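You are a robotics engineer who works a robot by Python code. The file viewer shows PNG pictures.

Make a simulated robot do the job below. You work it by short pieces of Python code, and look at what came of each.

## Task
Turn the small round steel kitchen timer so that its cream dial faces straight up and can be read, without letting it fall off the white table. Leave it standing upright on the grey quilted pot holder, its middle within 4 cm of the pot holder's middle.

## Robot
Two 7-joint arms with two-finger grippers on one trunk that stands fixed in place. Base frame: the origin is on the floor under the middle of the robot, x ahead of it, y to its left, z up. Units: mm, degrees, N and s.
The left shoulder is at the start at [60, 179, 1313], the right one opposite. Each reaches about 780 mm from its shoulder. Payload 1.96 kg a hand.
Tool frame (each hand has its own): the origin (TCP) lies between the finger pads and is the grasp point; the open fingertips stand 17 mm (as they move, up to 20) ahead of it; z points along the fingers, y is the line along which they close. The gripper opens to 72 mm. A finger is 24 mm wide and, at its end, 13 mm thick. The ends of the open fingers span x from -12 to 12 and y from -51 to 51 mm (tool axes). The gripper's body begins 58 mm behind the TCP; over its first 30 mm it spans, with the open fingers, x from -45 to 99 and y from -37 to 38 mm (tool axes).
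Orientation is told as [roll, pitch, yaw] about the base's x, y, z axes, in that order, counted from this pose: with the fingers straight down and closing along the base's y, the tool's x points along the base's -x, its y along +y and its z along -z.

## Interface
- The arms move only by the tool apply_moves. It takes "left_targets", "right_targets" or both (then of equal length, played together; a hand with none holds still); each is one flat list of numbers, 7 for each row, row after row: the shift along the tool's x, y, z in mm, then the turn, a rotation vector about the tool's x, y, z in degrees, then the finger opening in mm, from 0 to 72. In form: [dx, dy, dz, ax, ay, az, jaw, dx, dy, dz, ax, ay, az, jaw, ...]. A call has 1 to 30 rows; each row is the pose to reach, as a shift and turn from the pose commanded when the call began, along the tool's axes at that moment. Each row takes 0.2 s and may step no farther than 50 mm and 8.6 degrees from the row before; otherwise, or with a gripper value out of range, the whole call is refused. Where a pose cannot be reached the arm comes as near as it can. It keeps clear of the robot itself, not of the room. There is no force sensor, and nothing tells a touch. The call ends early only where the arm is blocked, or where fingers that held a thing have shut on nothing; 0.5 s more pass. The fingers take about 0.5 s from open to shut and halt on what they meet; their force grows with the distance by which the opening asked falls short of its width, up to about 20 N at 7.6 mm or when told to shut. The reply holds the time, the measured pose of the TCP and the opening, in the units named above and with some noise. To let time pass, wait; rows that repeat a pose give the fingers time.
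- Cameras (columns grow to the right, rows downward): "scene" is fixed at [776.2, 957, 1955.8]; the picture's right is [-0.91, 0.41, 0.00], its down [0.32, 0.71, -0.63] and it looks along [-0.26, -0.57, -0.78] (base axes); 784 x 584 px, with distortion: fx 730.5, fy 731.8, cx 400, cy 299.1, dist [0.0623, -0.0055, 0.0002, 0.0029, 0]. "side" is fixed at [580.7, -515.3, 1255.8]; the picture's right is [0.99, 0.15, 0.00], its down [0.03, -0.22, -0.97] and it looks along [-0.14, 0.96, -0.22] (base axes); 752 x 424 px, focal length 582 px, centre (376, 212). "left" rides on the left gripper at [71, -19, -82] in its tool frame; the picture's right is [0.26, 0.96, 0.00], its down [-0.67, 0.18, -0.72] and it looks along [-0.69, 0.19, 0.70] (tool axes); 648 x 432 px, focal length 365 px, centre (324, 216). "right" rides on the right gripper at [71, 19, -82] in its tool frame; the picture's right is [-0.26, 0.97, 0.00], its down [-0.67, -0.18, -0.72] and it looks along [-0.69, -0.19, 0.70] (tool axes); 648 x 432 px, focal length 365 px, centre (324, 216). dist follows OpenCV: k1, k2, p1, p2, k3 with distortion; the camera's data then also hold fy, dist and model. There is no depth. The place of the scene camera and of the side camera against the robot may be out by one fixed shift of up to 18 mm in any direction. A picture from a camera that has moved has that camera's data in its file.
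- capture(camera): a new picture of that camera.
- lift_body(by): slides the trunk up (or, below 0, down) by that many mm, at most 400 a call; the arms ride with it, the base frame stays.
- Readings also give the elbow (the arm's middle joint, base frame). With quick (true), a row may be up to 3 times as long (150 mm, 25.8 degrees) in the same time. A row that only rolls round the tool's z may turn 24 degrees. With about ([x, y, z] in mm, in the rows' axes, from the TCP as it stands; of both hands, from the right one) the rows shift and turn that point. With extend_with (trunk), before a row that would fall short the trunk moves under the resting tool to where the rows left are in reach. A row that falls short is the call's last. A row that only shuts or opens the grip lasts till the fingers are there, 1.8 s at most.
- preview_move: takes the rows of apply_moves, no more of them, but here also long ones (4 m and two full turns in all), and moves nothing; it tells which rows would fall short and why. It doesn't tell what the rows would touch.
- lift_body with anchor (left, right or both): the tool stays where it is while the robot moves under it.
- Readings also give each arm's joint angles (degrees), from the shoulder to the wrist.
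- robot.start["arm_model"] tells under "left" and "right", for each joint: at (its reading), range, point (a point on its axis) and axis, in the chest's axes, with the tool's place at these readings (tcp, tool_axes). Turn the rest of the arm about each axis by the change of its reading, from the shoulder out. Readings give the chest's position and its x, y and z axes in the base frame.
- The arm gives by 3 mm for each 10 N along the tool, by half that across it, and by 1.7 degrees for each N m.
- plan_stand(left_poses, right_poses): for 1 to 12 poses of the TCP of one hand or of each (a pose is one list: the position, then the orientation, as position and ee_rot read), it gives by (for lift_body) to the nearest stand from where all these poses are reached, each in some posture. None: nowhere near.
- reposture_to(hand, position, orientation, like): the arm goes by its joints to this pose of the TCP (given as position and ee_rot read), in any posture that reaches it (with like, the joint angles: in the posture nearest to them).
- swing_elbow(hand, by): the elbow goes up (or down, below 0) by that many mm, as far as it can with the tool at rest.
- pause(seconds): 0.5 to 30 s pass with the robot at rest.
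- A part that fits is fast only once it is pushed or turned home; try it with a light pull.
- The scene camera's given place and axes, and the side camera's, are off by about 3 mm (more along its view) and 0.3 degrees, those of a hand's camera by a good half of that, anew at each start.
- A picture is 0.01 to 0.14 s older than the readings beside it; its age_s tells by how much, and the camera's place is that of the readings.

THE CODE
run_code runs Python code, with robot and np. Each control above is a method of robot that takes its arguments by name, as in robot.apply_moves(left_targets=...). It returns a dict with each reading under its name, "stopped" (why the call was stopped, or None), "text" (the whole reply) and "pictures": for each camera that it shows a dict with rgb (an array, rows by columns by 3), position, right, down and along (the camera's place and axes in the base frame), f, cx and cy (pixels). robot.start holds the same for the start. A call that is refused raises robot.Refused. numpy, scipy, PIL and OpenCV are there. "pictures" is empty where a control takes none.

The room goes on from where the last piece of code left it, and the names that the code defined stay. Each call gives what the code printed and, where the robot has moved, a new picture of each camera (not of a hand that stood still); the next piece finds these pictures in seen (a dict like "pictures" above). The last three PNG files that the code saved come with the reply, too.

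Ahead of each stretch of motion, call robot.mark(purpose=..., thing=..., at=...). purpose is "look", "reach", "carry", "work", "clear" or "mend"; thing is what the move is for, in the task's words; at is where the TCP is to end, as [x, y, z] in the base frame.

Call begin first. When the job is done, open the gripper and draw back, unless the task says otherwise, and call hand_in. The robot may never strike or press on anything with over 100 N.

Request:
begin()

```text
The code runs in /workdir/runs/start0.
time_s: 0.0
left_position: [309.9, 407.2, 1221.0]
left_ee_rot: [0.1, 0.1, 0.0]
left_finger_gap: 72.2
left_joint angles: [39.3, 7.6, -3.1, 120.5, 0.5, 51.8, -42.7]
left_elbow: [114.1, 222.6, 1577.8]
right_position: [340.0, -22.4, 1241.9]
right_ee_rot: [0.0, -0.2, 0.0]
right_finger_gap: 72.1
right_joint angles: [-22.5, 1.6, 6.8, 123.3, -0.3, 55.0, 29.5]
right_elbow: [97.1, -157.4, 1583.6]
trunk travel left (down, up): [-858.0, 132.0]
chest position: [1.4, 0.8, 1312.6]
chest axes: [[1.0, 0.0, -0.0009], [0.0, 1.0, -0.0009], [0.0009, 0.0009, 1.0]]
at 0 s; pictures: scene, right, left, side
```

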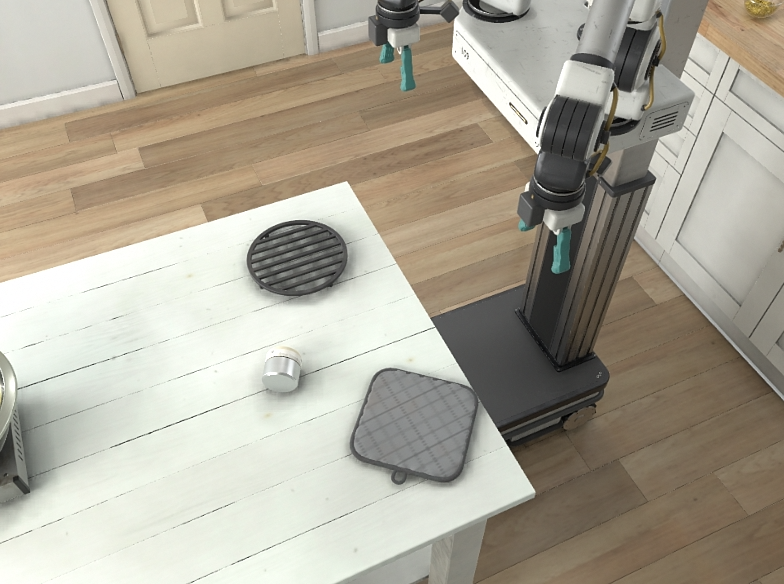

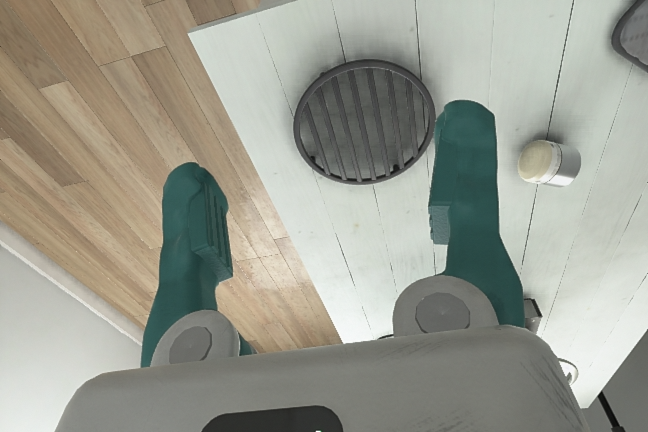

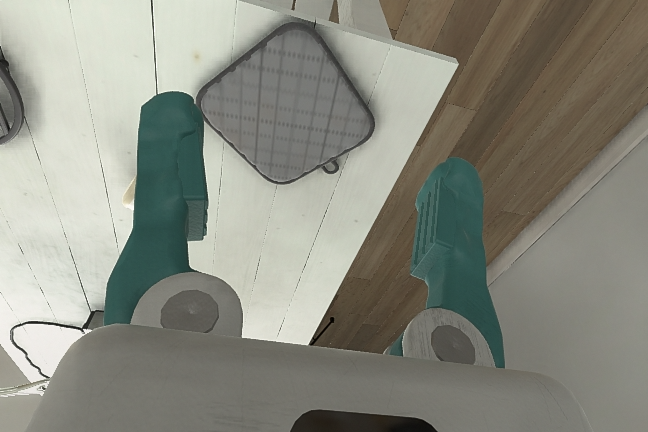

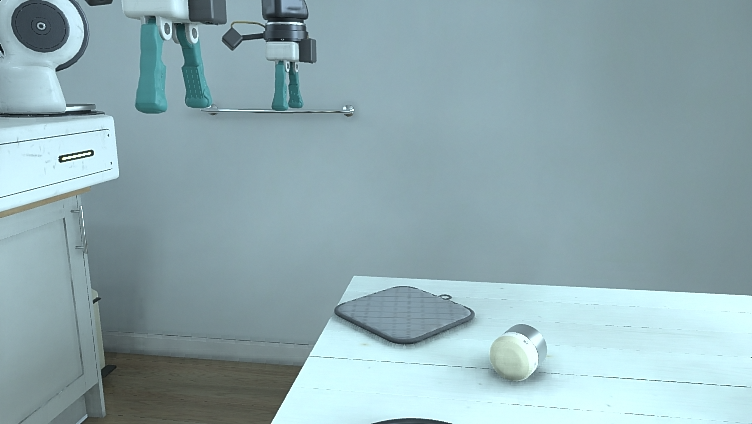

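```python
from PIL import Image
import cv2
S=robot.start
print(S.keys())
P=S['pictures']
for k,v in P.items():
    print(k,{a:b for a,b in v.items() if a!='rgb'})
def crop(pic,box,s,name):
    im=Image.fromarray(pic['rgb']).crop(box)
    im=im.resize((im.width*s,im.height*s),Image.BICUBIC); im.save(name)
crop(P['scene'],(243,330,323,410),10,'a.png')
crop(P['side'],(478,312,558,392),10,'b.png')
crop(P['right'],(508,122,588,202),10,'c.png')
print(S['arm_model'])
```

```text
dict_keys(['stopped', 'text', 'time_s', 'left_position', 'left_ee_rot', 'left_finger_gap', 'left_joint angles', 'left_elbow', 'right_position', 'right_ee_rot', 'right_finger_gap', 'right_joint angles', 'right_elbow', 'trunk travel left (down, up)', 'chest position', 'chest axes', 'pictures', 'arm_model'])
scene {'position': array([ 776.2,  957. , 1955.8]), 'right': array([-0.9107,  0.4131,  0.    ]), 'down': array([ 0.3219,  0.7096, -0.6267]), 'along': array([-0.2589, -0.5707, -0.7793]), 'f': 730.5, 'cx': 400.0, 'cy': 299.1, 'fy': 731.8, 'dist': array([ 0.0623, -0.0055,  0.0002,  0.0029,  0.    ]), 'model': 'radial', 'age_s': 0.05}
right {'position': array([ 268.2,   -1.5, 1324.5]), 'right': array([2.617e-01, 9.651e-01, 6.000e-04]), 'down': array([ 0.6737, -0.1831,  0.7159]), 'along': array([ 0.6911, -0.187 , -0.6982]), 'f': 365.4, 'cx': 324.0, 'cy': 216.0, 'age_s': 0.039}
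left {'position': array([ 239.5,  388. , 1301.6]), 'right': array([-2.62e-01,  9.65e-01,  7.00e-04]), 'down': array([0.6754, 0.1829, 0.7144]), 'along': array([ 0.6894,  0.1877, -0.6998]), 'f': 365.4, 'cx': 324.0, 'cy': 216.0, 'age_s': 0.039}
side {'position': array([ 580.7, -515.3, 1255.8]), 'right': array([0.989 , 0.1481, 0.    ]), 'down': array([ 0.0331, -0.2211, -0.9747]), 'along': array([-0.1444,  0.9639, -0.2235]), 'f': 582.5, 'cx': 376.0, 'cy': 212.0, 'age_s': 0.072}
{'left': {'at': [39.29, 7.62, -3.12, 120.54, 0.52, 51.84, -42.7], 'range': [[-129.0, 129.0], [-18.0, 155.0], [-147.0, 147.0], [2.0, 147.0], [-164.0, 164.0], [-115.0, 55.0], [-172.0, 172.0]], 'point': [[58.8, 177.4, -99.4], [58.8, 177.3, 0.6], [67.0, 184.1, 80.9], [111.5, 222.9, 263.7], [185.3, 290.6, 229.1], [308.5, 404.3, 97.8], [308.5, 404.3, 27.8]], 'axis': [[-0.0009, -0.0009, 1.0], [-0.6332, 0.774, 0.0001], [-0.1018, -0.0831, -0.9913], [-0.6741, 0.7386, 0.0073], [-0.5784, -0.5339, 0.6168], [-0.6782, 0.7349, 0.0001], [-0.001, -0.0011, 1.0]], 'slides': [False, False, False, False, False, False, False], 'tcp': [308.6, 404.5, -90.2], 'tool_axes': [[-1.0, -0.0001, -0.001], [-0.0001, 1.0, 0.0011], [0.001, 0.0011, -1.0]]}, 'right': {'at': [-22.49, 1.61, 6.85, 123.25, -0.25, 55.0, 29.47], 'range': [[-129.0, 129.0], [-18.0, 155.0], [-147.0, 147.0], [2.0, 147.0], [-164.0, 164.0], [-115.0, 55.0], [-172.0, 172.0]], 'point': [[58.9, -179.7, -99.7], [58.8, -179.8, 0.3], [60.8, -179.0, 81.2], [95.6, -160.2, 269.2], [184.5, -110.1, 240.4], [336.7, -24.1, 119.0], [336.9, -23.9, 49.0]], 'axis': [[0.0009, 0.0009, -1.0], [-0.3825, 0.924, 0.0005], [0.0249, 0.0098, 0.9996], [-0.4899, 0.8718, 0.0037], [0.715, 0.4042, -0.5704], [-0.4921, 0.8706, 0.0001], [0.0033, 0.0019, -1.0]], 'slides': [False, False, False, False, False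, False, False], 'tcp': [337.3, -23.7, -69.0], 'tool_axes': [[-1.0, -0.0002, -0.0033], [-0.0002, 1.0, 0.0019], [0.0033, 0.0019, -1.0]]}}
at 0 s; pictures: a.png, b.png, c.png
```

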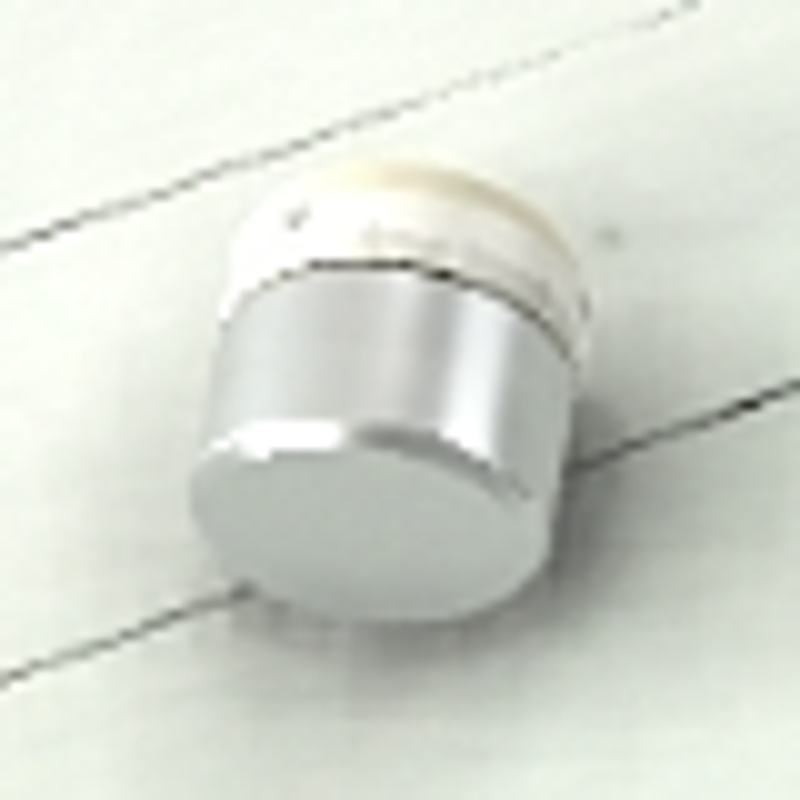

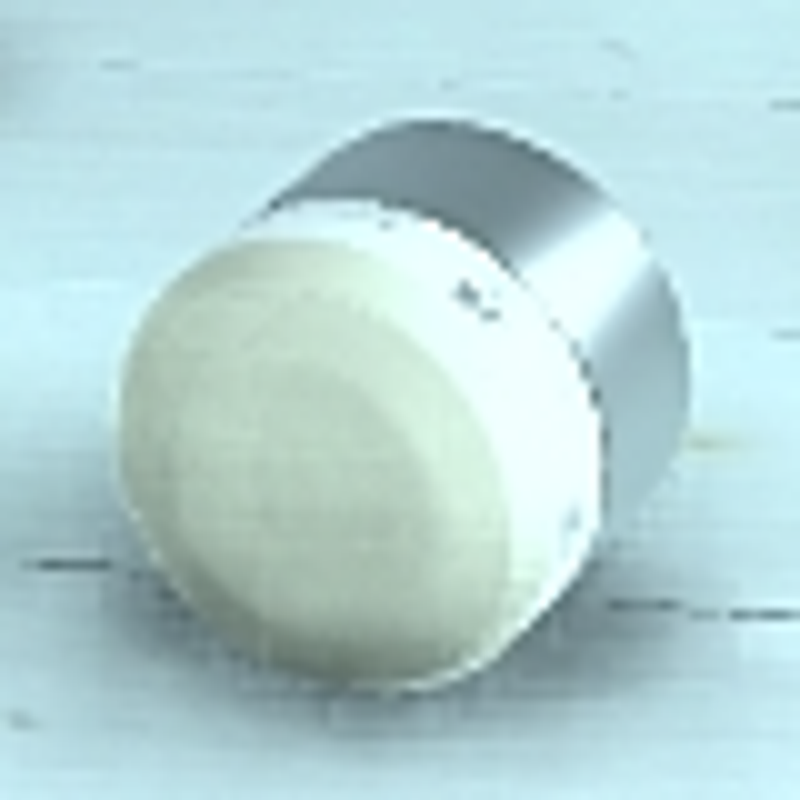

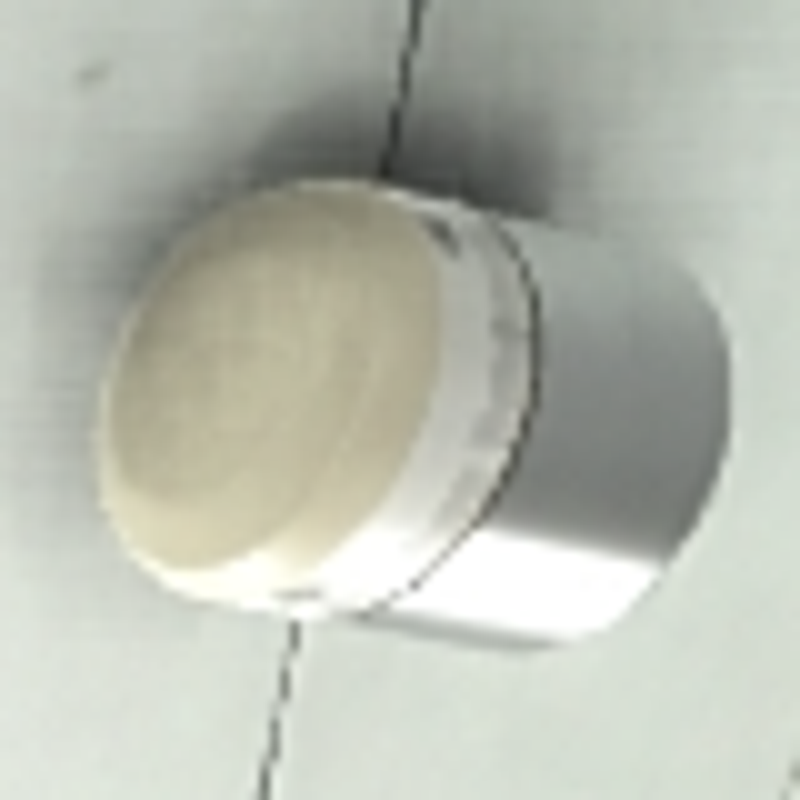

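```python
from scipy.spatial.transform import Rotation as Rot
from scipy.optimize import least_squares
np.set_printoptions(precision=2,suppress=True)
def ray(p,u,v):
    fy=p.get('fy',p['f'])
    if 'dist' in p:
        K=np.array([[p['f'],0,p['cx']],[0,fy,p['cy']],[0,0,1]])
        x,y=cv2.undistortPoints(np.array([[[u,v]]],float),K,np.array(p['dist']))[0,0]
    else: x,y=(u-p['cx'])/p['f'],(v-p['cy'])/fy
    d=x*np.array(p['right'])+y*np.array(p['down'])+np.array(p['along'])
    return np.array(p['position'],float),d/np.linalg.norm(d)
def proj(p,X):
    X=np.atleast_2d(X)-np.array(p['position'])
    c=np.stack([X@p['right'],X@p['down'],X@p['along']],1)
    K=np.array([[p['f'],0,p['cx']],[0,p.get('fy',p['f']),p['cy']],[0,0,1]])
    return cv2.projectPoints(c,np.zeros(3),np.zeros(3),K,np.array(p.get('dist',np.zeros(5)),float))[0][:,0]
def tri(obs):
    A=np.zeros((3,3));b=np.zeros(3);R=[ray(*o) for o in obs]
    for o,d in R:
        M=np.eye(3)-np.outer(d,d);A+=M;b+=M@o
    X=np.linalg.solve(A,b)
    return X,[round(float(np.linalg.norm(np.cross(X-o,d))),1) for o,d in R]
def onz(p,u,v,z):
    o,d=ray(p,u,v);return o+d*(z-o[2])/d[2]
sc,si,ri,le=P['scene'],P['side'],P['right'],P['left']
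print('corner R',tri([(sc,348,182),(ri,188,33)]))
print('corner L',tri([(sc,535,492),(le,458,63),(si,354,276)]))
print('loop',tri([(sc,398.5,477),(le,331,166),(si,445,297)]))
print('timer',tri([(sc,282.5,369),(ri,549.5,163),(si,518.5,352.5)]))
crop(sc,(335,355,495,495),6,'a.png')
crop(si,(325,265,485,355),6,'b.png')
crop(le,(185,10,385,195),5,'c.png')
```

```text
corner R (array([ 379.9 , -200.86,  856.19]), [2.5, 2.5])
corner L (array([374.88, 595.11, 860.56]), [5.0, 2.5, 6.3])
loop (array([561.93, 488.15, 867.36]), [5.1, 1.5, 5.2])
timer (array([669.8 , 233.58, 893.26]), [3.3, 3.9, 5.6])
at 0 s; pictures: a.png, b.png, c.png
```

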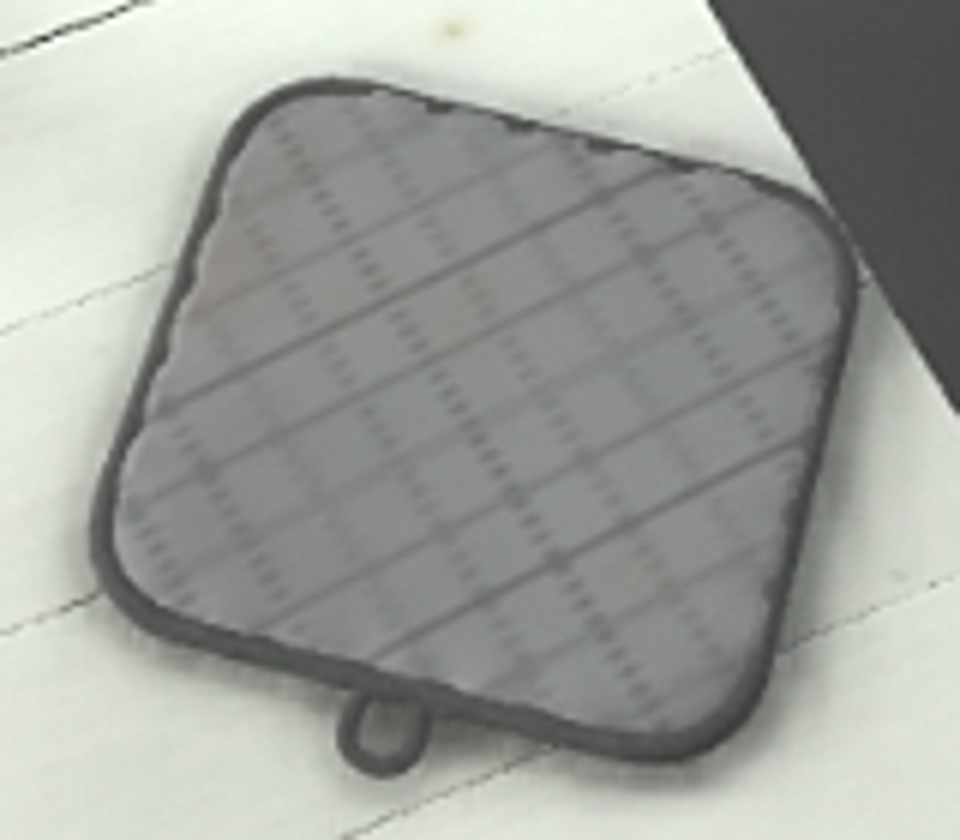

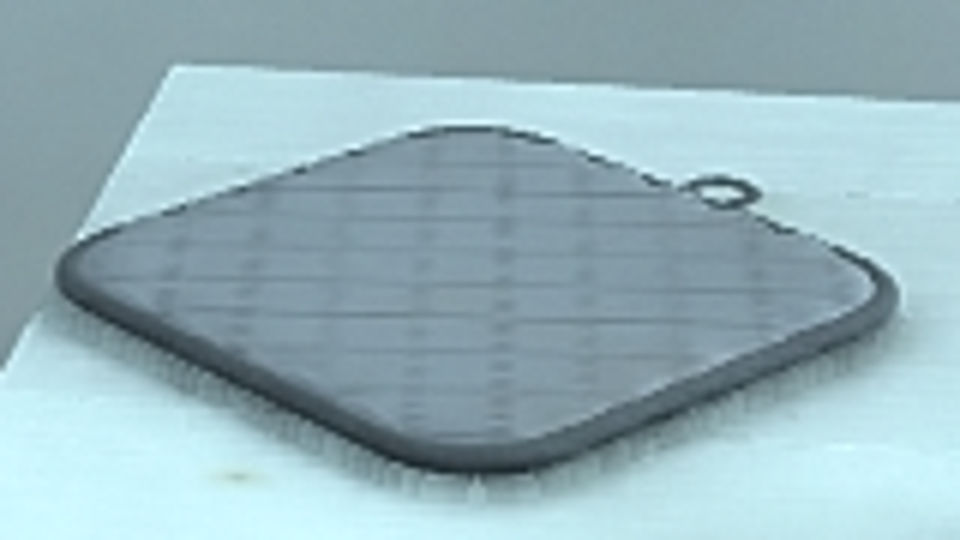

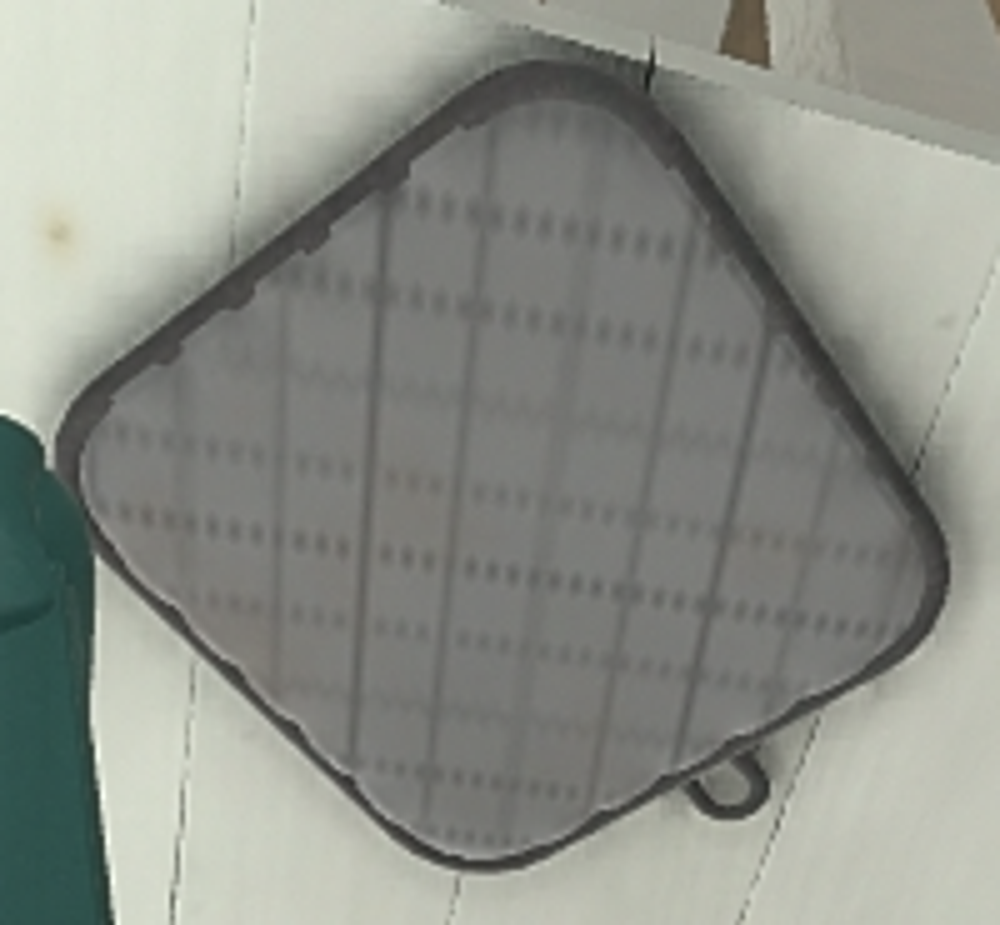

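```python
def tiles(items,s,half,name,cols=3):
    W=2*half*s
    im=Image.new('RGB',(W*cols,W*((len(items)+cols-1)//cols)))
    for i,(p,u,v) in enumerate(items):
        t=Image.fromarray(p['rgb']).crop((u-half,v-half,u+half,v+half)).resize((W,W),Image.BICUBIC)
        im.paste(t,(W*(i%cols),W*(i//cols)))
    im.save(name)
tiles([(sc,348,182),(ri,188,33),(sc,535,492),(le,458,63),(si,354,276),(ri,600,55)],10,20,'a.png')
crop(ri,(280,0,648,260),3,'b.png')
crop(sc,(200,170,500,420),4,'c.png')
```

```text
at 0 s; pictures: a.png, b.png, c.png
```

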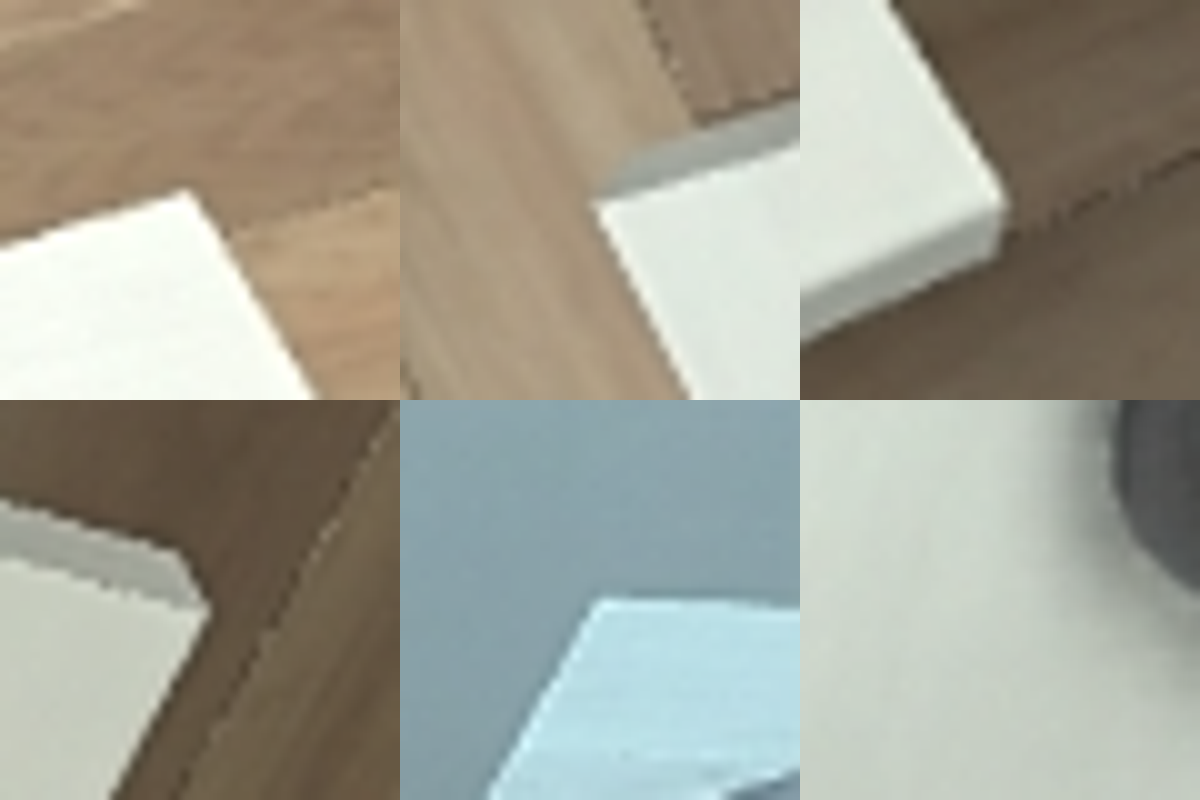

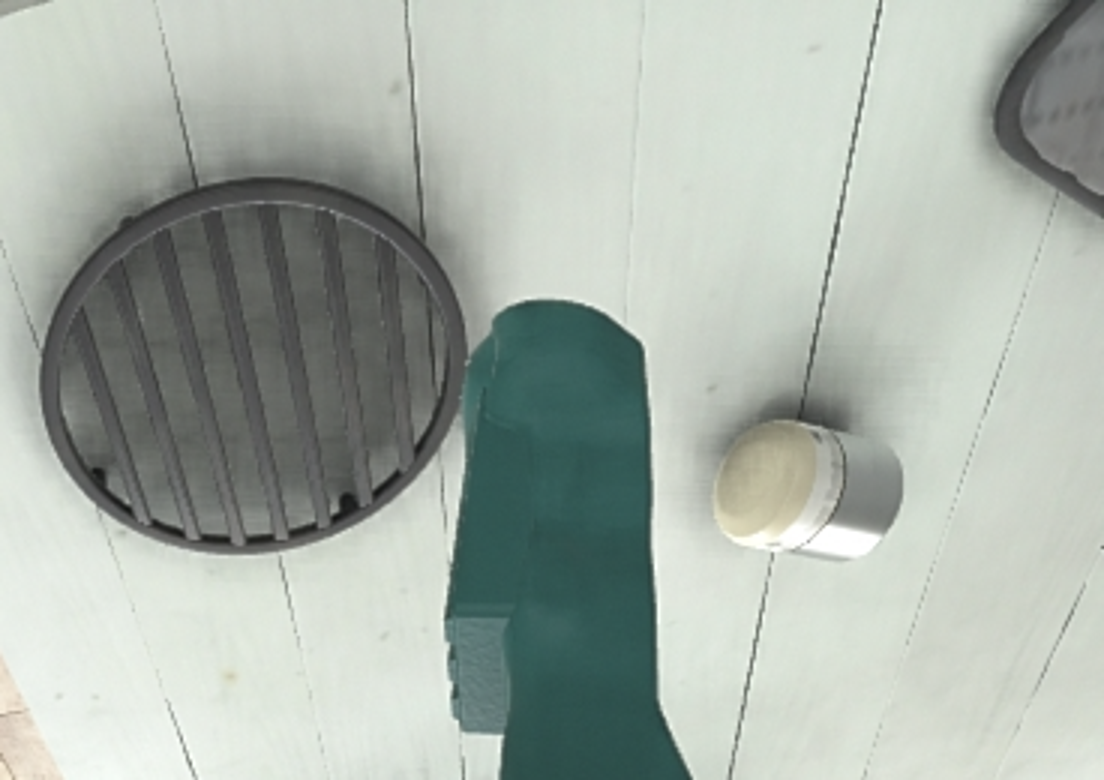

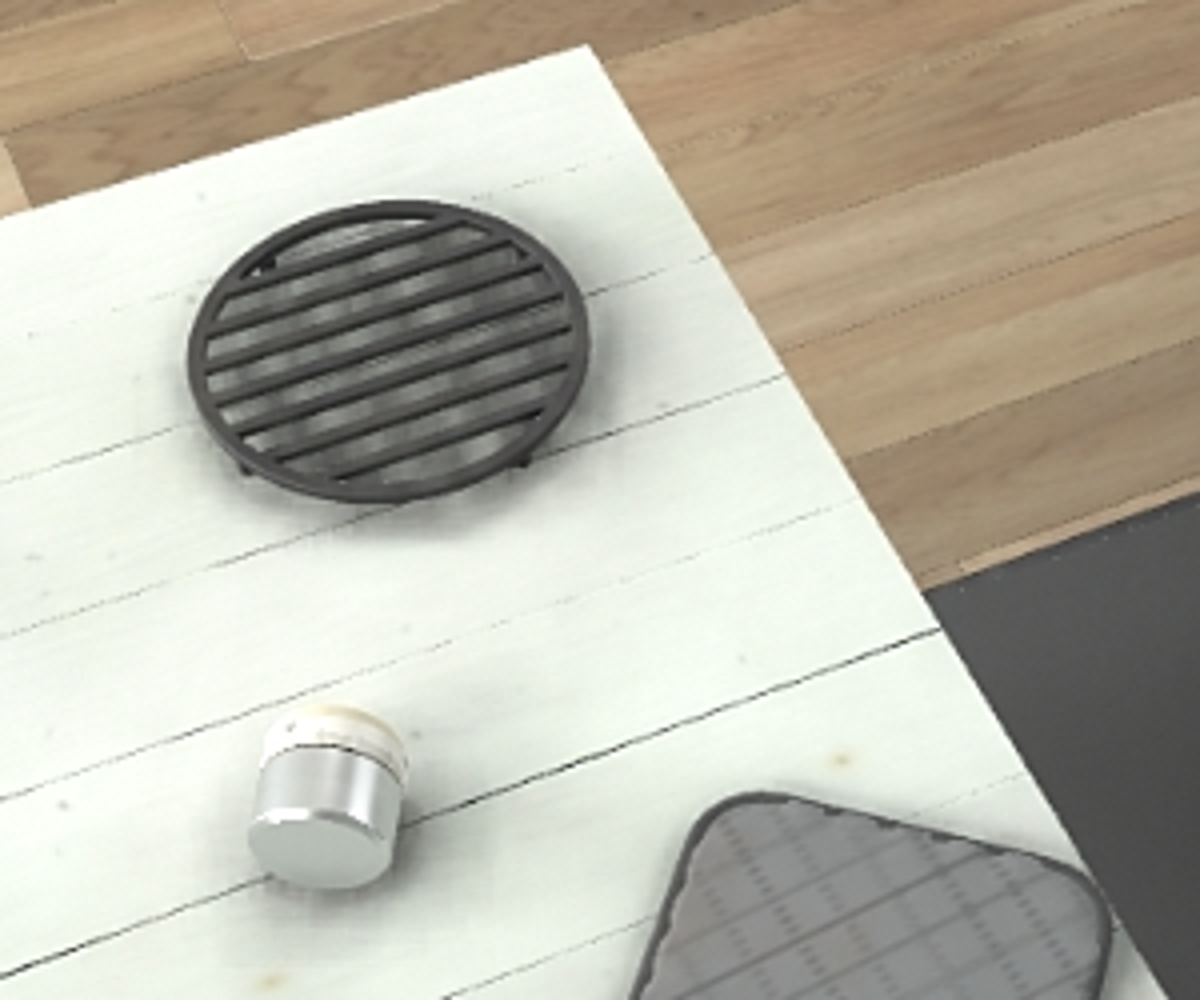

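```python
obs={
'cR':(True,[('scene',346.8,180.8),('right',187.3,33.3)]),
'cL':(True,[('scene',535.5,492.2),('left',459,63.8),('side',353.6,275.8)]),
'k1':(True,[('scene',410.3,360),('side',364.3,344.3),('left',196.6,56.4)]),
'k2':(True,[('scene',304,353.7),('right',517.2,129.3)]),
'k3':(True,[('scene',385.5,334.8),('right',551,16)]),
'k4':(True,[('scene',365.5,271.2),('right',412,29.3)]),
'k5':(True,[('scene',267.5,415.5),('side',549.5,356.2)]),
'loop':(False,[('scene',399.2,477.2),('side',445,296.8),('left',330.6,166.6)]),
'q1':(False,[('scene',335+560/6,355+560/6),('left',185+712/5,10+605/5),('side',325+505/6,265+193/6)]),
'q2':(False,[('scene',335+395/6,355+305/6),('left',185+365/5,10+552/5),('side',325+502/6,265+321/6)]),
}
cams=['scene','side','right','left']
def adj(p,d,r):
    q=dict(p);R=Rot.from_rotvec(np.radians(r)).as_matrix()
    q['position']=np.array(p['position'])+d
    for k in('right','down','along'):q[k]=R@np.array(p[k])
    return q
names=list(obs)
X0=np.array([tri([(P[c],u,v) for c,u,v in obs[n][1]])[0] for n in names])
def unpack(x):
    C={}
    for i,c in enumerate(cams):
        d=x[6*i:6*i+3]+(x[24:27] if i<2 else 0)
        C[c]=adj(P[c],d,x[6*i+3:6*i+6])
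    return C,x[27],x[28:].reshape(-1,3)
def res(x):
    C,zt,X=unpack(x);r=[]
    for n,Xi in zip(names,X):
        for c,u,v in obs[n][1]: r+=list((proj(C[c],Xi)[0]-[u,v])/0.5)
        if obs[n][0]: r.append((Xi[2]-zt)/0.5)
    for i in range(4):
        s=1 if i<2 else .55
        r+=list(x[6*i:6*i+3]/(2.5*s))+list(x[6*i+3:6*i+6]/(0.25*s))
    r+=list(x[24:27]/9)
    return np.array(r)
sol=least_squares(res,np.r_[np.zeros(27),860,X0.ravel()])
C,zt,X=unpack(sol.x)
cov=np.linalg.inv(sol.jac.T@sol.jac)
print(sol.cost,sol.x[:24].reshape(4,6),sol.x[24:27],zt,np.sqrt(cov[27,27]))
for n,Xi in zip(names,X):print(n,Xi)
```

```text
8.46452782095962 [[-0.6  -0.74  1.32 -0.05  0.19 -0.1 ]
 [ 1.13  0.74 -1.41 -0.08 -0.01 -0.14]
 [-0.88 -0.12 -0.04 -0.04  0.08  0.11]
 [ 0.72  0.12  0.07  0.04 -0.06 -0.04]] [ 6.88  0.02 -1.19] 859.3165702935219 1.9643176254194037
cR [ 379.99 -202.86  859.29]
cL [379.26 596.23 859.11]
k1 [453.12 288.11 859.41]
k2 [624.5  195.13 859.32]
k3 [472.8  217.24 859.31]
k4 [445.55  59.01 859.41]
k5 [724.37 289.91 859.36]
loop [567.13 487.54 865.05]
q1 [504.39 464.52 870.94]
q2 [512.48 371.79 870.12]
at 0 s; pictures: none, as the robot has not moved
```

```python
from scipy.spatial import ConvexHull
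org={'scene':(243,330),'side':(478,312),'right':(508,122)}
sil={'scene':[(190,495),(205,545),(250,590),(320,617),(400,626),(470,613),(530,580),(555,520),(572,400),(597,320),(580,240),(520,185),(450,162),(390,156),(310,175),(250,220),(222,300),(208,400)],
'side':[(116,420),(135,335),(185,270),(250,228),(320,165),(380,128),(440,118),(520,138),(600,190),(660,270),(692,370),(680,450),(640,510),(590,560),(540,625),(470,678),(390,695),(300,678),(210,620),(140,530)],
'right':[(97,440),(115,340),(170,255),(250,198),(340,178),(420,190),(500,212),(600,235),(680,262),(720,320),(733,400),(715,490),(665,570),(600,630),(540,650),(450,636),(360,617),(270,613),(180,592),(120,535)]}
seam={'scene':[(320,265),(400,265),(470,283),(530,320),(575,370),(250,292)],'side':[(270,208),(340,197),(420,210),(500,260),(560,330),(598,400)],'right':[(500,222),(530,280),(538,350),(522,440),(480,520),(420,585),(375,612)]}
th=np.linspace(0,2*np.pi,90,endpoint=False)
def ring(b,a,s,r):
    u=np.cross(a,[0.01,0.02,1.]) if abs(a[2])<.9 else np.cross(a,[1,0,0]);u/=np.linalg.norm(u);v=np.cross(a,u)
    return b+a*s+r*(np.outer(np.cos(th),u)+np.outer(np.sin(th),v))
def axis(az,el): 
    az,el=np.radians([az,el]);return np.array([np.cos(az)*np.cos(el),np.sin(az)*np.cos(el),np.sin(el)])
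def prof(sh):
    R,L1,R2,L2,R3,L3=sh
    return [(0,R-2),(2,R),(L1,R2),(L2,R2),(L3,R3)]
def hulld(p,pts3,uv):
    H=ConvexHull(proj(p,pts3));return (uv@H.equations[:,:2].T+H.equations[:,2]).max(1)
def rt(x):
    b=x[:3];a=axis(x[3],x[4]);sh=x[5:];pts=np.vstack([ring(b,a,*q) for q in prof(sh)]);r=[]
    for c in org:
        r+=list(hulld(C[c],pts,np.array(sil[c])/10+org[c]))
        r+=list(hulld(C[c],ring(b,a,sh[1],sh[0]),np.array(seam[c])/10+org[c]))
    r.append(x[4]/2)
    return np.array(r)
st=least_squares(rt,[685,260,889,-110,0,29,35,29,48,20,58])
print(st.x,np.abs(st.fun).mean())
b0=st.x[:3];a0=axis(*st.x[3:5]);sh=st.x[5:]
print('mid',b0+a0*sh[5]/2,a0)
from PIL import ImageDraw
im=Image.new('RGB',(1800,600))
for i,c in enumerate(org):
    o=org[c];t=Image.fromarray(P[c]['rgb']).crop((o[0],o[1],o[0]+80,o[1]+80)).resize((600,600),Image.BICUBIC);d=ImageDraw.Draw(t)
    for q in prof(sh): d.line([tuple(z) for z in (proj(C[c],ring(b0,a0,*q))-o)*7.5],fill='red')
    im.paste(t,(600*i,0))
im.save('a.png')
# pot holder middle
for c,seed in(('scene',(415,425)),('left',(285,100)),('side',(403,313))):
    g=cv2.cvtColor(P[c]['rgb'],cv2.COLOR_RGB2GRAY)
cs=[onz(C['scene'],335+u/6,355+v/6,867) for u,v in[(275,92),(838,222),(735,738),(108,595)]]
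cl=[onz(C['left'],185+u/5,10+v/5,867) for u,v in[(55,455),(565,65),(948,580),(480,873)]]
print(np.array(cs),np.mean(cs,0),np.array(cl),np.mean(cl,0))
```

```text
[ 687.38  257.59  890.81 -117.65    0.01   30.53   33.97   31.17   53.39
   27.59   58.4 ] 0.3322393984178919
mid [673.83 231.73 890.82] [-0.46 -0.89  0.  ]
[[513.37 290.82 867.  ]
 [382.89 398.8  867.  ]
 [483.49 527.98 867.  ]
 [619.71 420.96 867.  ]] [499.87 409.64 867.  ] [[508.01 290.45 867.  ]
 [382.52 397.36 867.  ]
 [482.62 525.49 867.  ]
 [619.2  421.52 867.  ]] [498.09 408.7  867.  ]
at 0 s; pictures: a.png
```

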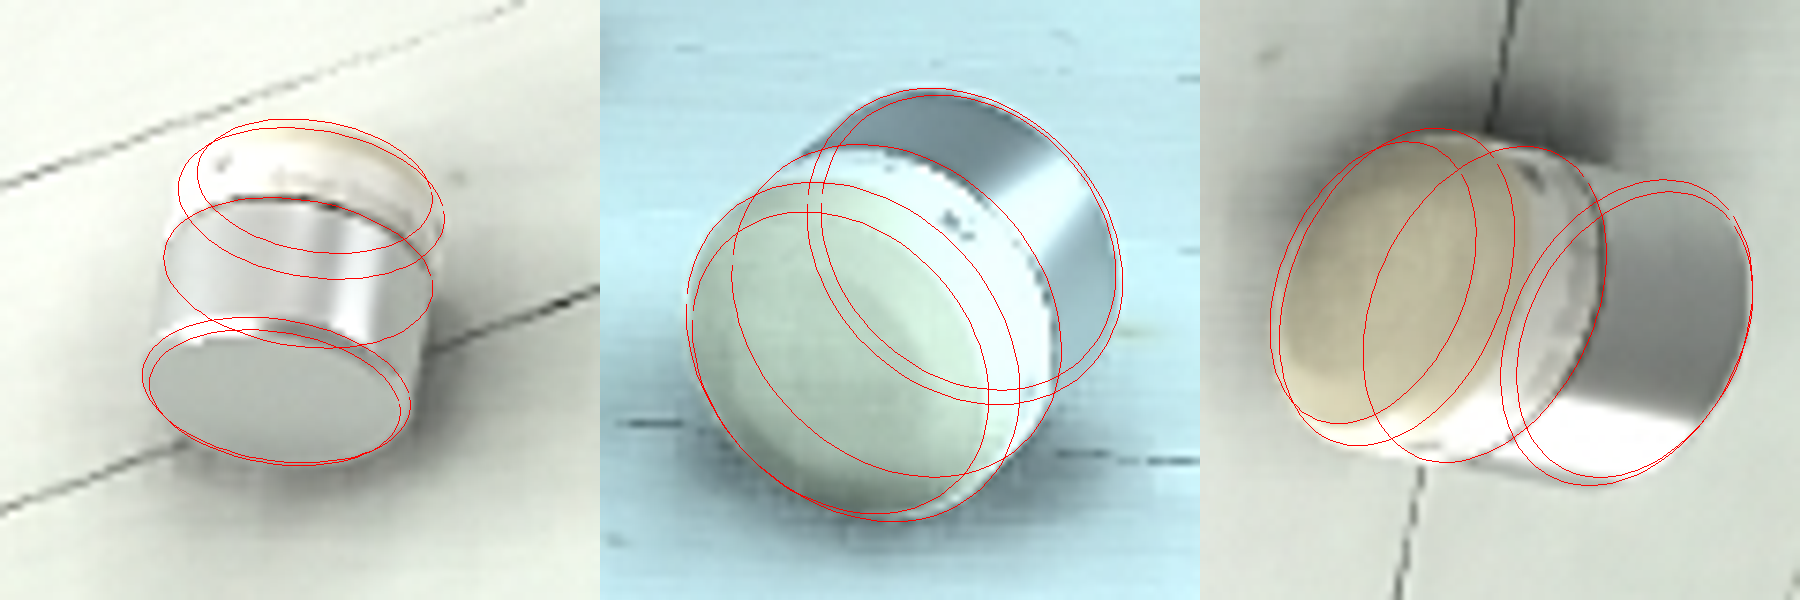

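```python
AM=S['arm_model']['left']
R0=np.diag([-1.,1,-1])
def rpy2R(r): return Rot.from_euler('xyz',r,degrees=True).as_matrix()@R0
def R2rpy(R): return Rot.from_matrix(R@R0.T).as_euler('xyz',degrees=True)
def fk(q,cz):
    R=np.eye(3);t=np.zeros(3);pts=[]
    for i in range(7):
        p=np.array(AM['point'][i]);ax=np.array(AM['axis'][i]);ax=ax/np.linalg.norm(ax)
        pts.append(R@p+t)
        Ri=Rot.from_rotvec(ax*np.radians(q[i]-AM['at'][i])).as_matrix()
        t=t+R@(p-Ri@p);R=R@Ri
    c=np.array([1.4,.8,cz])
    return R@AM['tcp']+t+c,R@np.array(AM['tool_axes']).T,np.array(pts)+c
def pose(xaz,tilt):
    # tool x has azimuth xaz; tilt>0: fingers lean toward +x side (camera up)
    h=axis(xaz,0);t=np.radians(tilt);up=np.array([0,0,1.])
    z=h*np.sin(t)-up*np.cos(t);x=h*np.cos(t)+up*np.sin(t)
    return np.stack([x,np.cross(z,x),z],1)
lo,hi=np.array(AM['range']).T
def ik(p,R,cz,q0,w=0.01):
    def f(q):
        a,B,_=fk(q,cz);return np.r_[a-p,3*np.degrees(Rot.from_matrix(B@R.T).as_rotvec()),w*(q-q0)]
    s=least_squares(f,np.clip(q0,lo+1.1,hi-1.1),bounds=(lo+1,hi-1));return s.x,np.linalg.norm(s.fun[:6])
G=b0+a0*30; PH=np.array([499,409,870.5])
qs=np.array(AM['at'])
for cz in(1200,1150,1100,1050,1000):
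  for phi in(52,56,60):
    q,e=ik(G,pose(62.35,phi),cz,qs);print(cz,phi,q.round(0),round(e,1),fk(q,cz)[2][3].round(0))
for phi in (55,60):
  for xaz in(90,120,150,180):
    print(phi,xaz,robot.plan_stand(left_poses=[list(G)+list(R2rpy(pose(62.35,phi))),list(PH+[0,0,30])+list(R2rpy(pose(xaz,phi-90)))])['text'])
crop(si,(100,0,340,130),5,'a.png')
crop(sc,(340,0,700,290),3,'b.png')
```

```text
1200 52 [-14.  96. -21.  27. -39.  53. -77.] 0.0 [ 321.  128. 1140.]
1200 56 [-16.  99. -29.  24. -34.  54. -75.] 0.1 [ 317.  123. 1128.]
1200 60 [-20. 105. -56.  22.  -7.  54. -77.] 0.7 [ 310.  117. 1111.]
1150 52 [-15.  83. -17.  43. -45.  51. -75.] 0.0 [ 326.  118. 1152.]
1150 56 [-17.  84. -19.  42. -48.  52. -71.] 0.0 [ 324.  112. 1145.]
1150 60 [-18.  86. -22.  41. -49.  53. -68.] 0.0 [ 322.  106. 1136.]
1100 52 [-15.  74. -14.  50. -48.  52. -76.] 0.0 [ 322.  118. 1144.]
1100 56 [-17.  75. -17.  50. -51.  52. -72.] 0.0 [ 321.  111. 1139.]
1100 60 [-18.  76. -19.  50. -53.  53. -68.] 0.0 [ 320.  104. 1132.]
1050 52 [-14.  66. -12.  54. -49.  54. -79.] 0.0 [ 315.  121. 1128.]
1050 56 [-16.  67. -15.  55. -52.  54. -75.] 0.0 [ 314.  114. 1124.]
1050 60 [-18.  69. -18.  55. -54.  54. -71.] 0.0 [ 313.  105. 1119.]
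1000 52 [-19.  62. -23.  55. -37.  54. -87.] 0.0 [ 304.  108. 1099.]
1000 56 [-20.  62. -22.  56. -43.  54. -82.] 0.0 [ 303.  104. 1098.]
1000 60 [-21.  63. -24.  57. -47.  54. -78.] 0.0 [ 303.   98. 1094.]
55 90 by: -300.0
55 120 by: -300.0
55 150 by: -300.0
55 180 by: -300.0
60 90 by: -300.0
60 120 by: -300.0
60 150 by: -300.0
60 180 by: -300.0
at 0 s; pictures: scene, side, a.png, b.png
```

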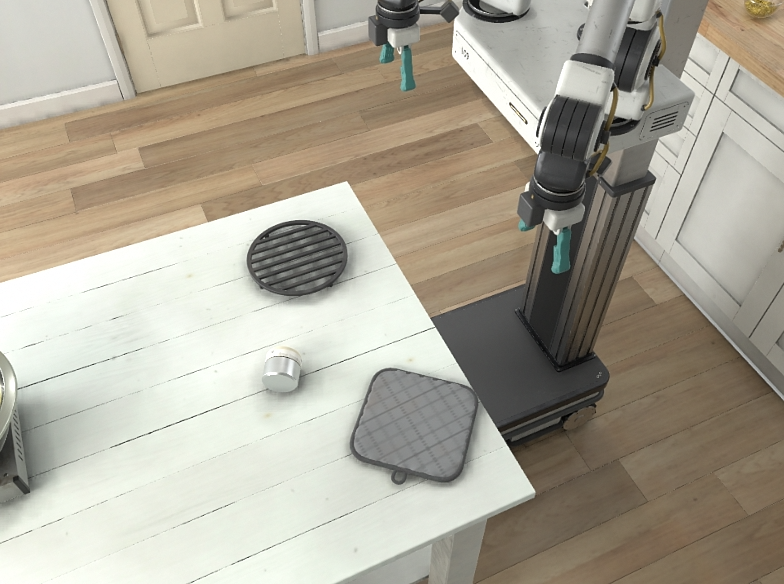

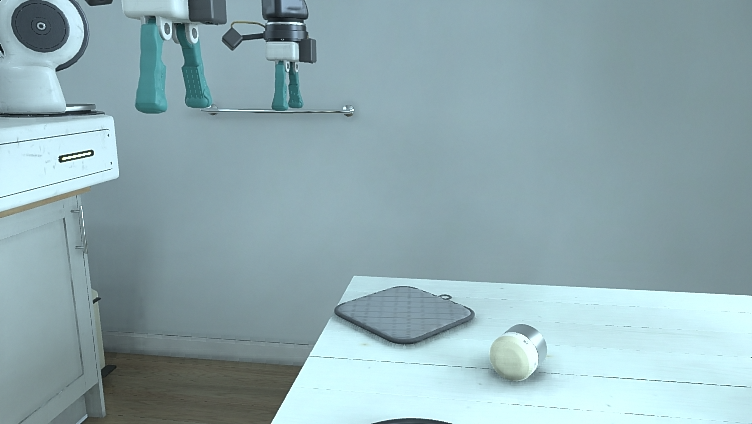

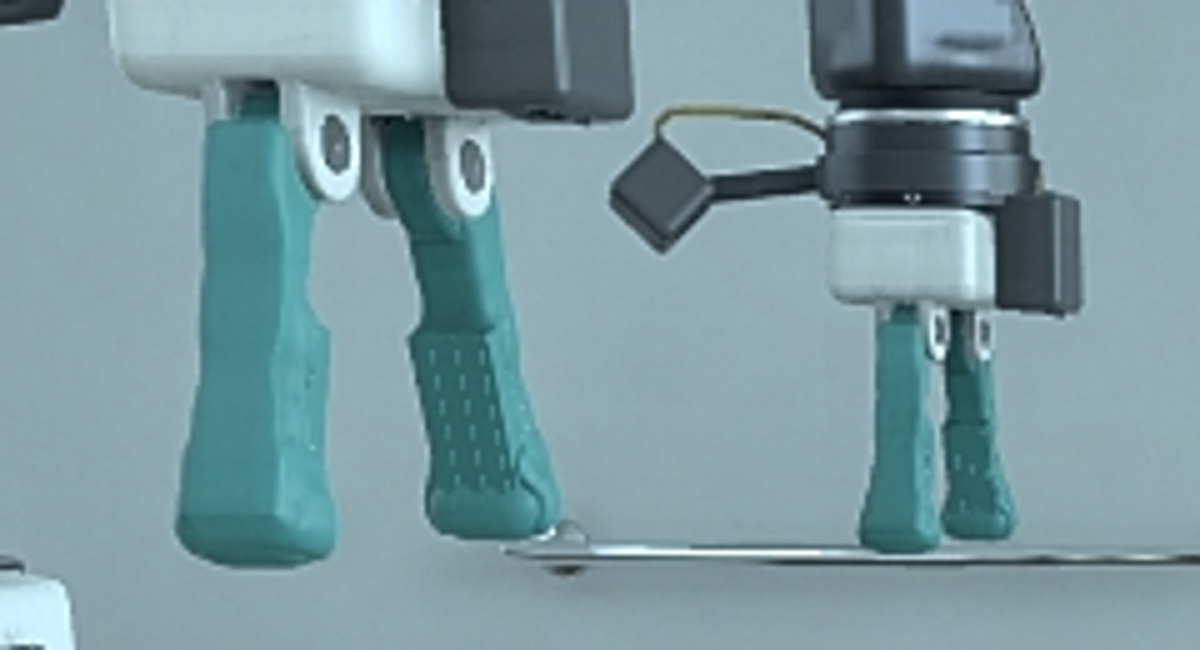

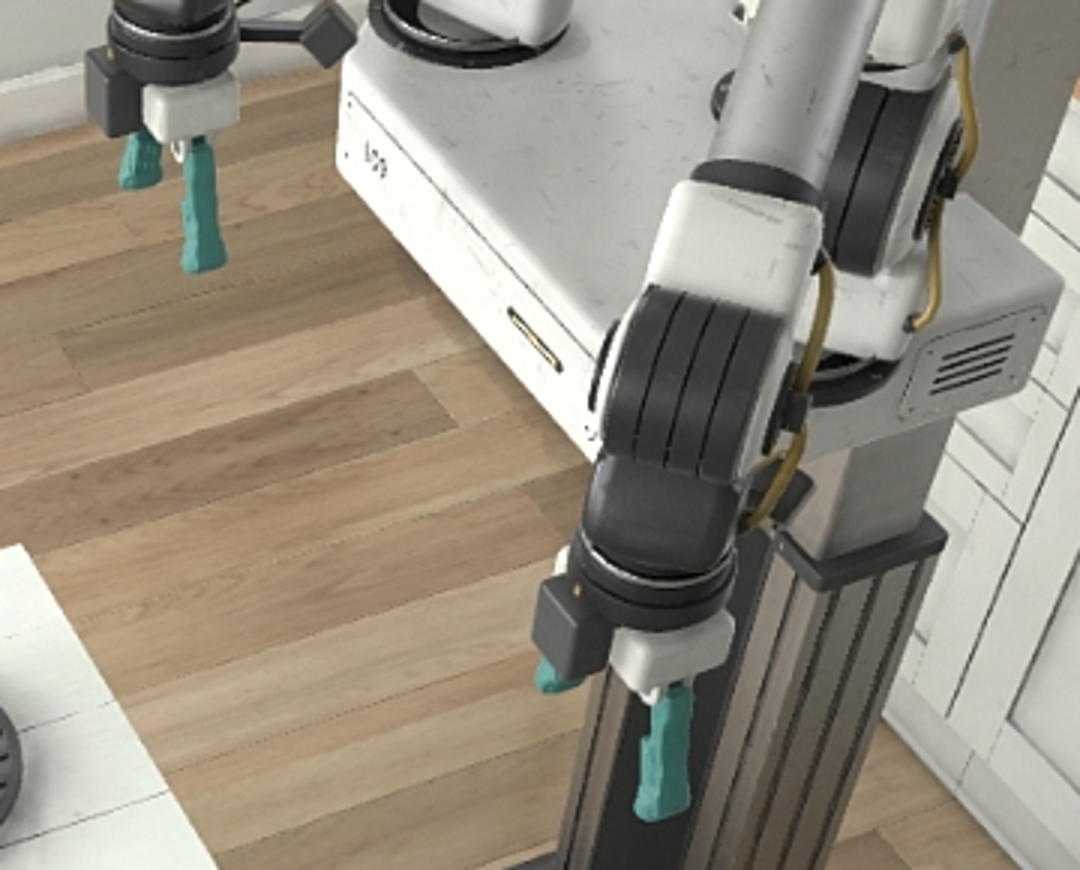

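```python
crop(le,(100,70,520,380),3,'a.png')
crop(ri,(130,70,550,380),3,'b.png')
for cz in(1100,1060,1012):
  for xaz in(120,135,150,165,180):
    q,e=ik(PH+[0,0,30],pose(xaz,-32),cz,np.array([30,50,0,70,0,40,-40.]));q2,e2=ik(PH+[0,0,90],pose(xaz,-32),cz,q);print(cz,xaz,q.round(0),round(e,1),q2.round(0),round(e2,1))
```

```text
1100 120 [  63.   60.   37.   78.    0.   54. -100.] 3.7 [ 67.  51.  42.  83.   0.  54. -97.] 14.3
1100 135 [ 62.  54.  32.  85.   9.  44. -94.] 0.0 [ 63.  47.  33.  85.  11.  50. -91.] 0.0
1100 150 [ 64.  51.  34.  93.  10.  32. -81.] 0.0 [ 65.  42.  35.  93.  11.  39. -78.] 0.0
1100 165 [ 64.  47.  33. 100.   8.  21. -66.] 0.0 [ 65.  38.  35. 100.  10.  28. -63.] 0.0
1100 180 [ 57.  42.  28. 105.   8.  11. -48.] 0.0 [ 58.  33.  29. 105.  10.  19. -46.] 0.0
1060 120 [ 66.  54.  40.  81.   0.  54. -98.] 10.5 [ 71.  47.  47.  86.   0.  54. -94.] 22.8
1060 135 [ 61.  48.  30.  86.  13.  48. -94.] 0.0 [ 71.  46.  46.  85.   0.  54. -82.] 0.6
1060 150 [ 62.  44.  31.  94.  15.  37. -82.] 0.0 [ 63.  37.  32.  92.  16.  44. -78.] 0.0
1060 165 [ 62.  40.  31. 100.  15.  26. -68.] 0.0 [ 62.  32.  32.  99.  16.  34. -64.] 0.0
1060 180 [ 56.  36.  26. 105.  15.  17. -51.] 0.0 [ 56.  27.  26. 104.  15.  25. -48.] 0.0
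1012 120 [ 70.  48.  45.  85.   0.  54. -95.] 20.1 [ 76.  42.  53.  88.   0.  54. -91.] 34.2
1012 135 [ 60.  42.  29.  85.  16.  54. -92.] 0.0 [ 75.  41.  52.  87.   0.  54. -78.] 12.2
1012 150 [ 59.  36.  26.  93.  21.  43. -83.] 0.0 [ 58.  30.  26.  90.  21.  51. -78.] 0.0
1012 165 [ 56.  32.  24. 100.  23.  33. -70.] 0.0 [ 56.  25.  24.  96.  22.  42. -65.] 0.0
1012 180 [ 50.  28.  19. 104.  22.  24. -54.] 0.0 [ 49.  21.  18. 101.  20.  33. -49.] 0.0
at 0 s; pictures: a.png, b.png
```

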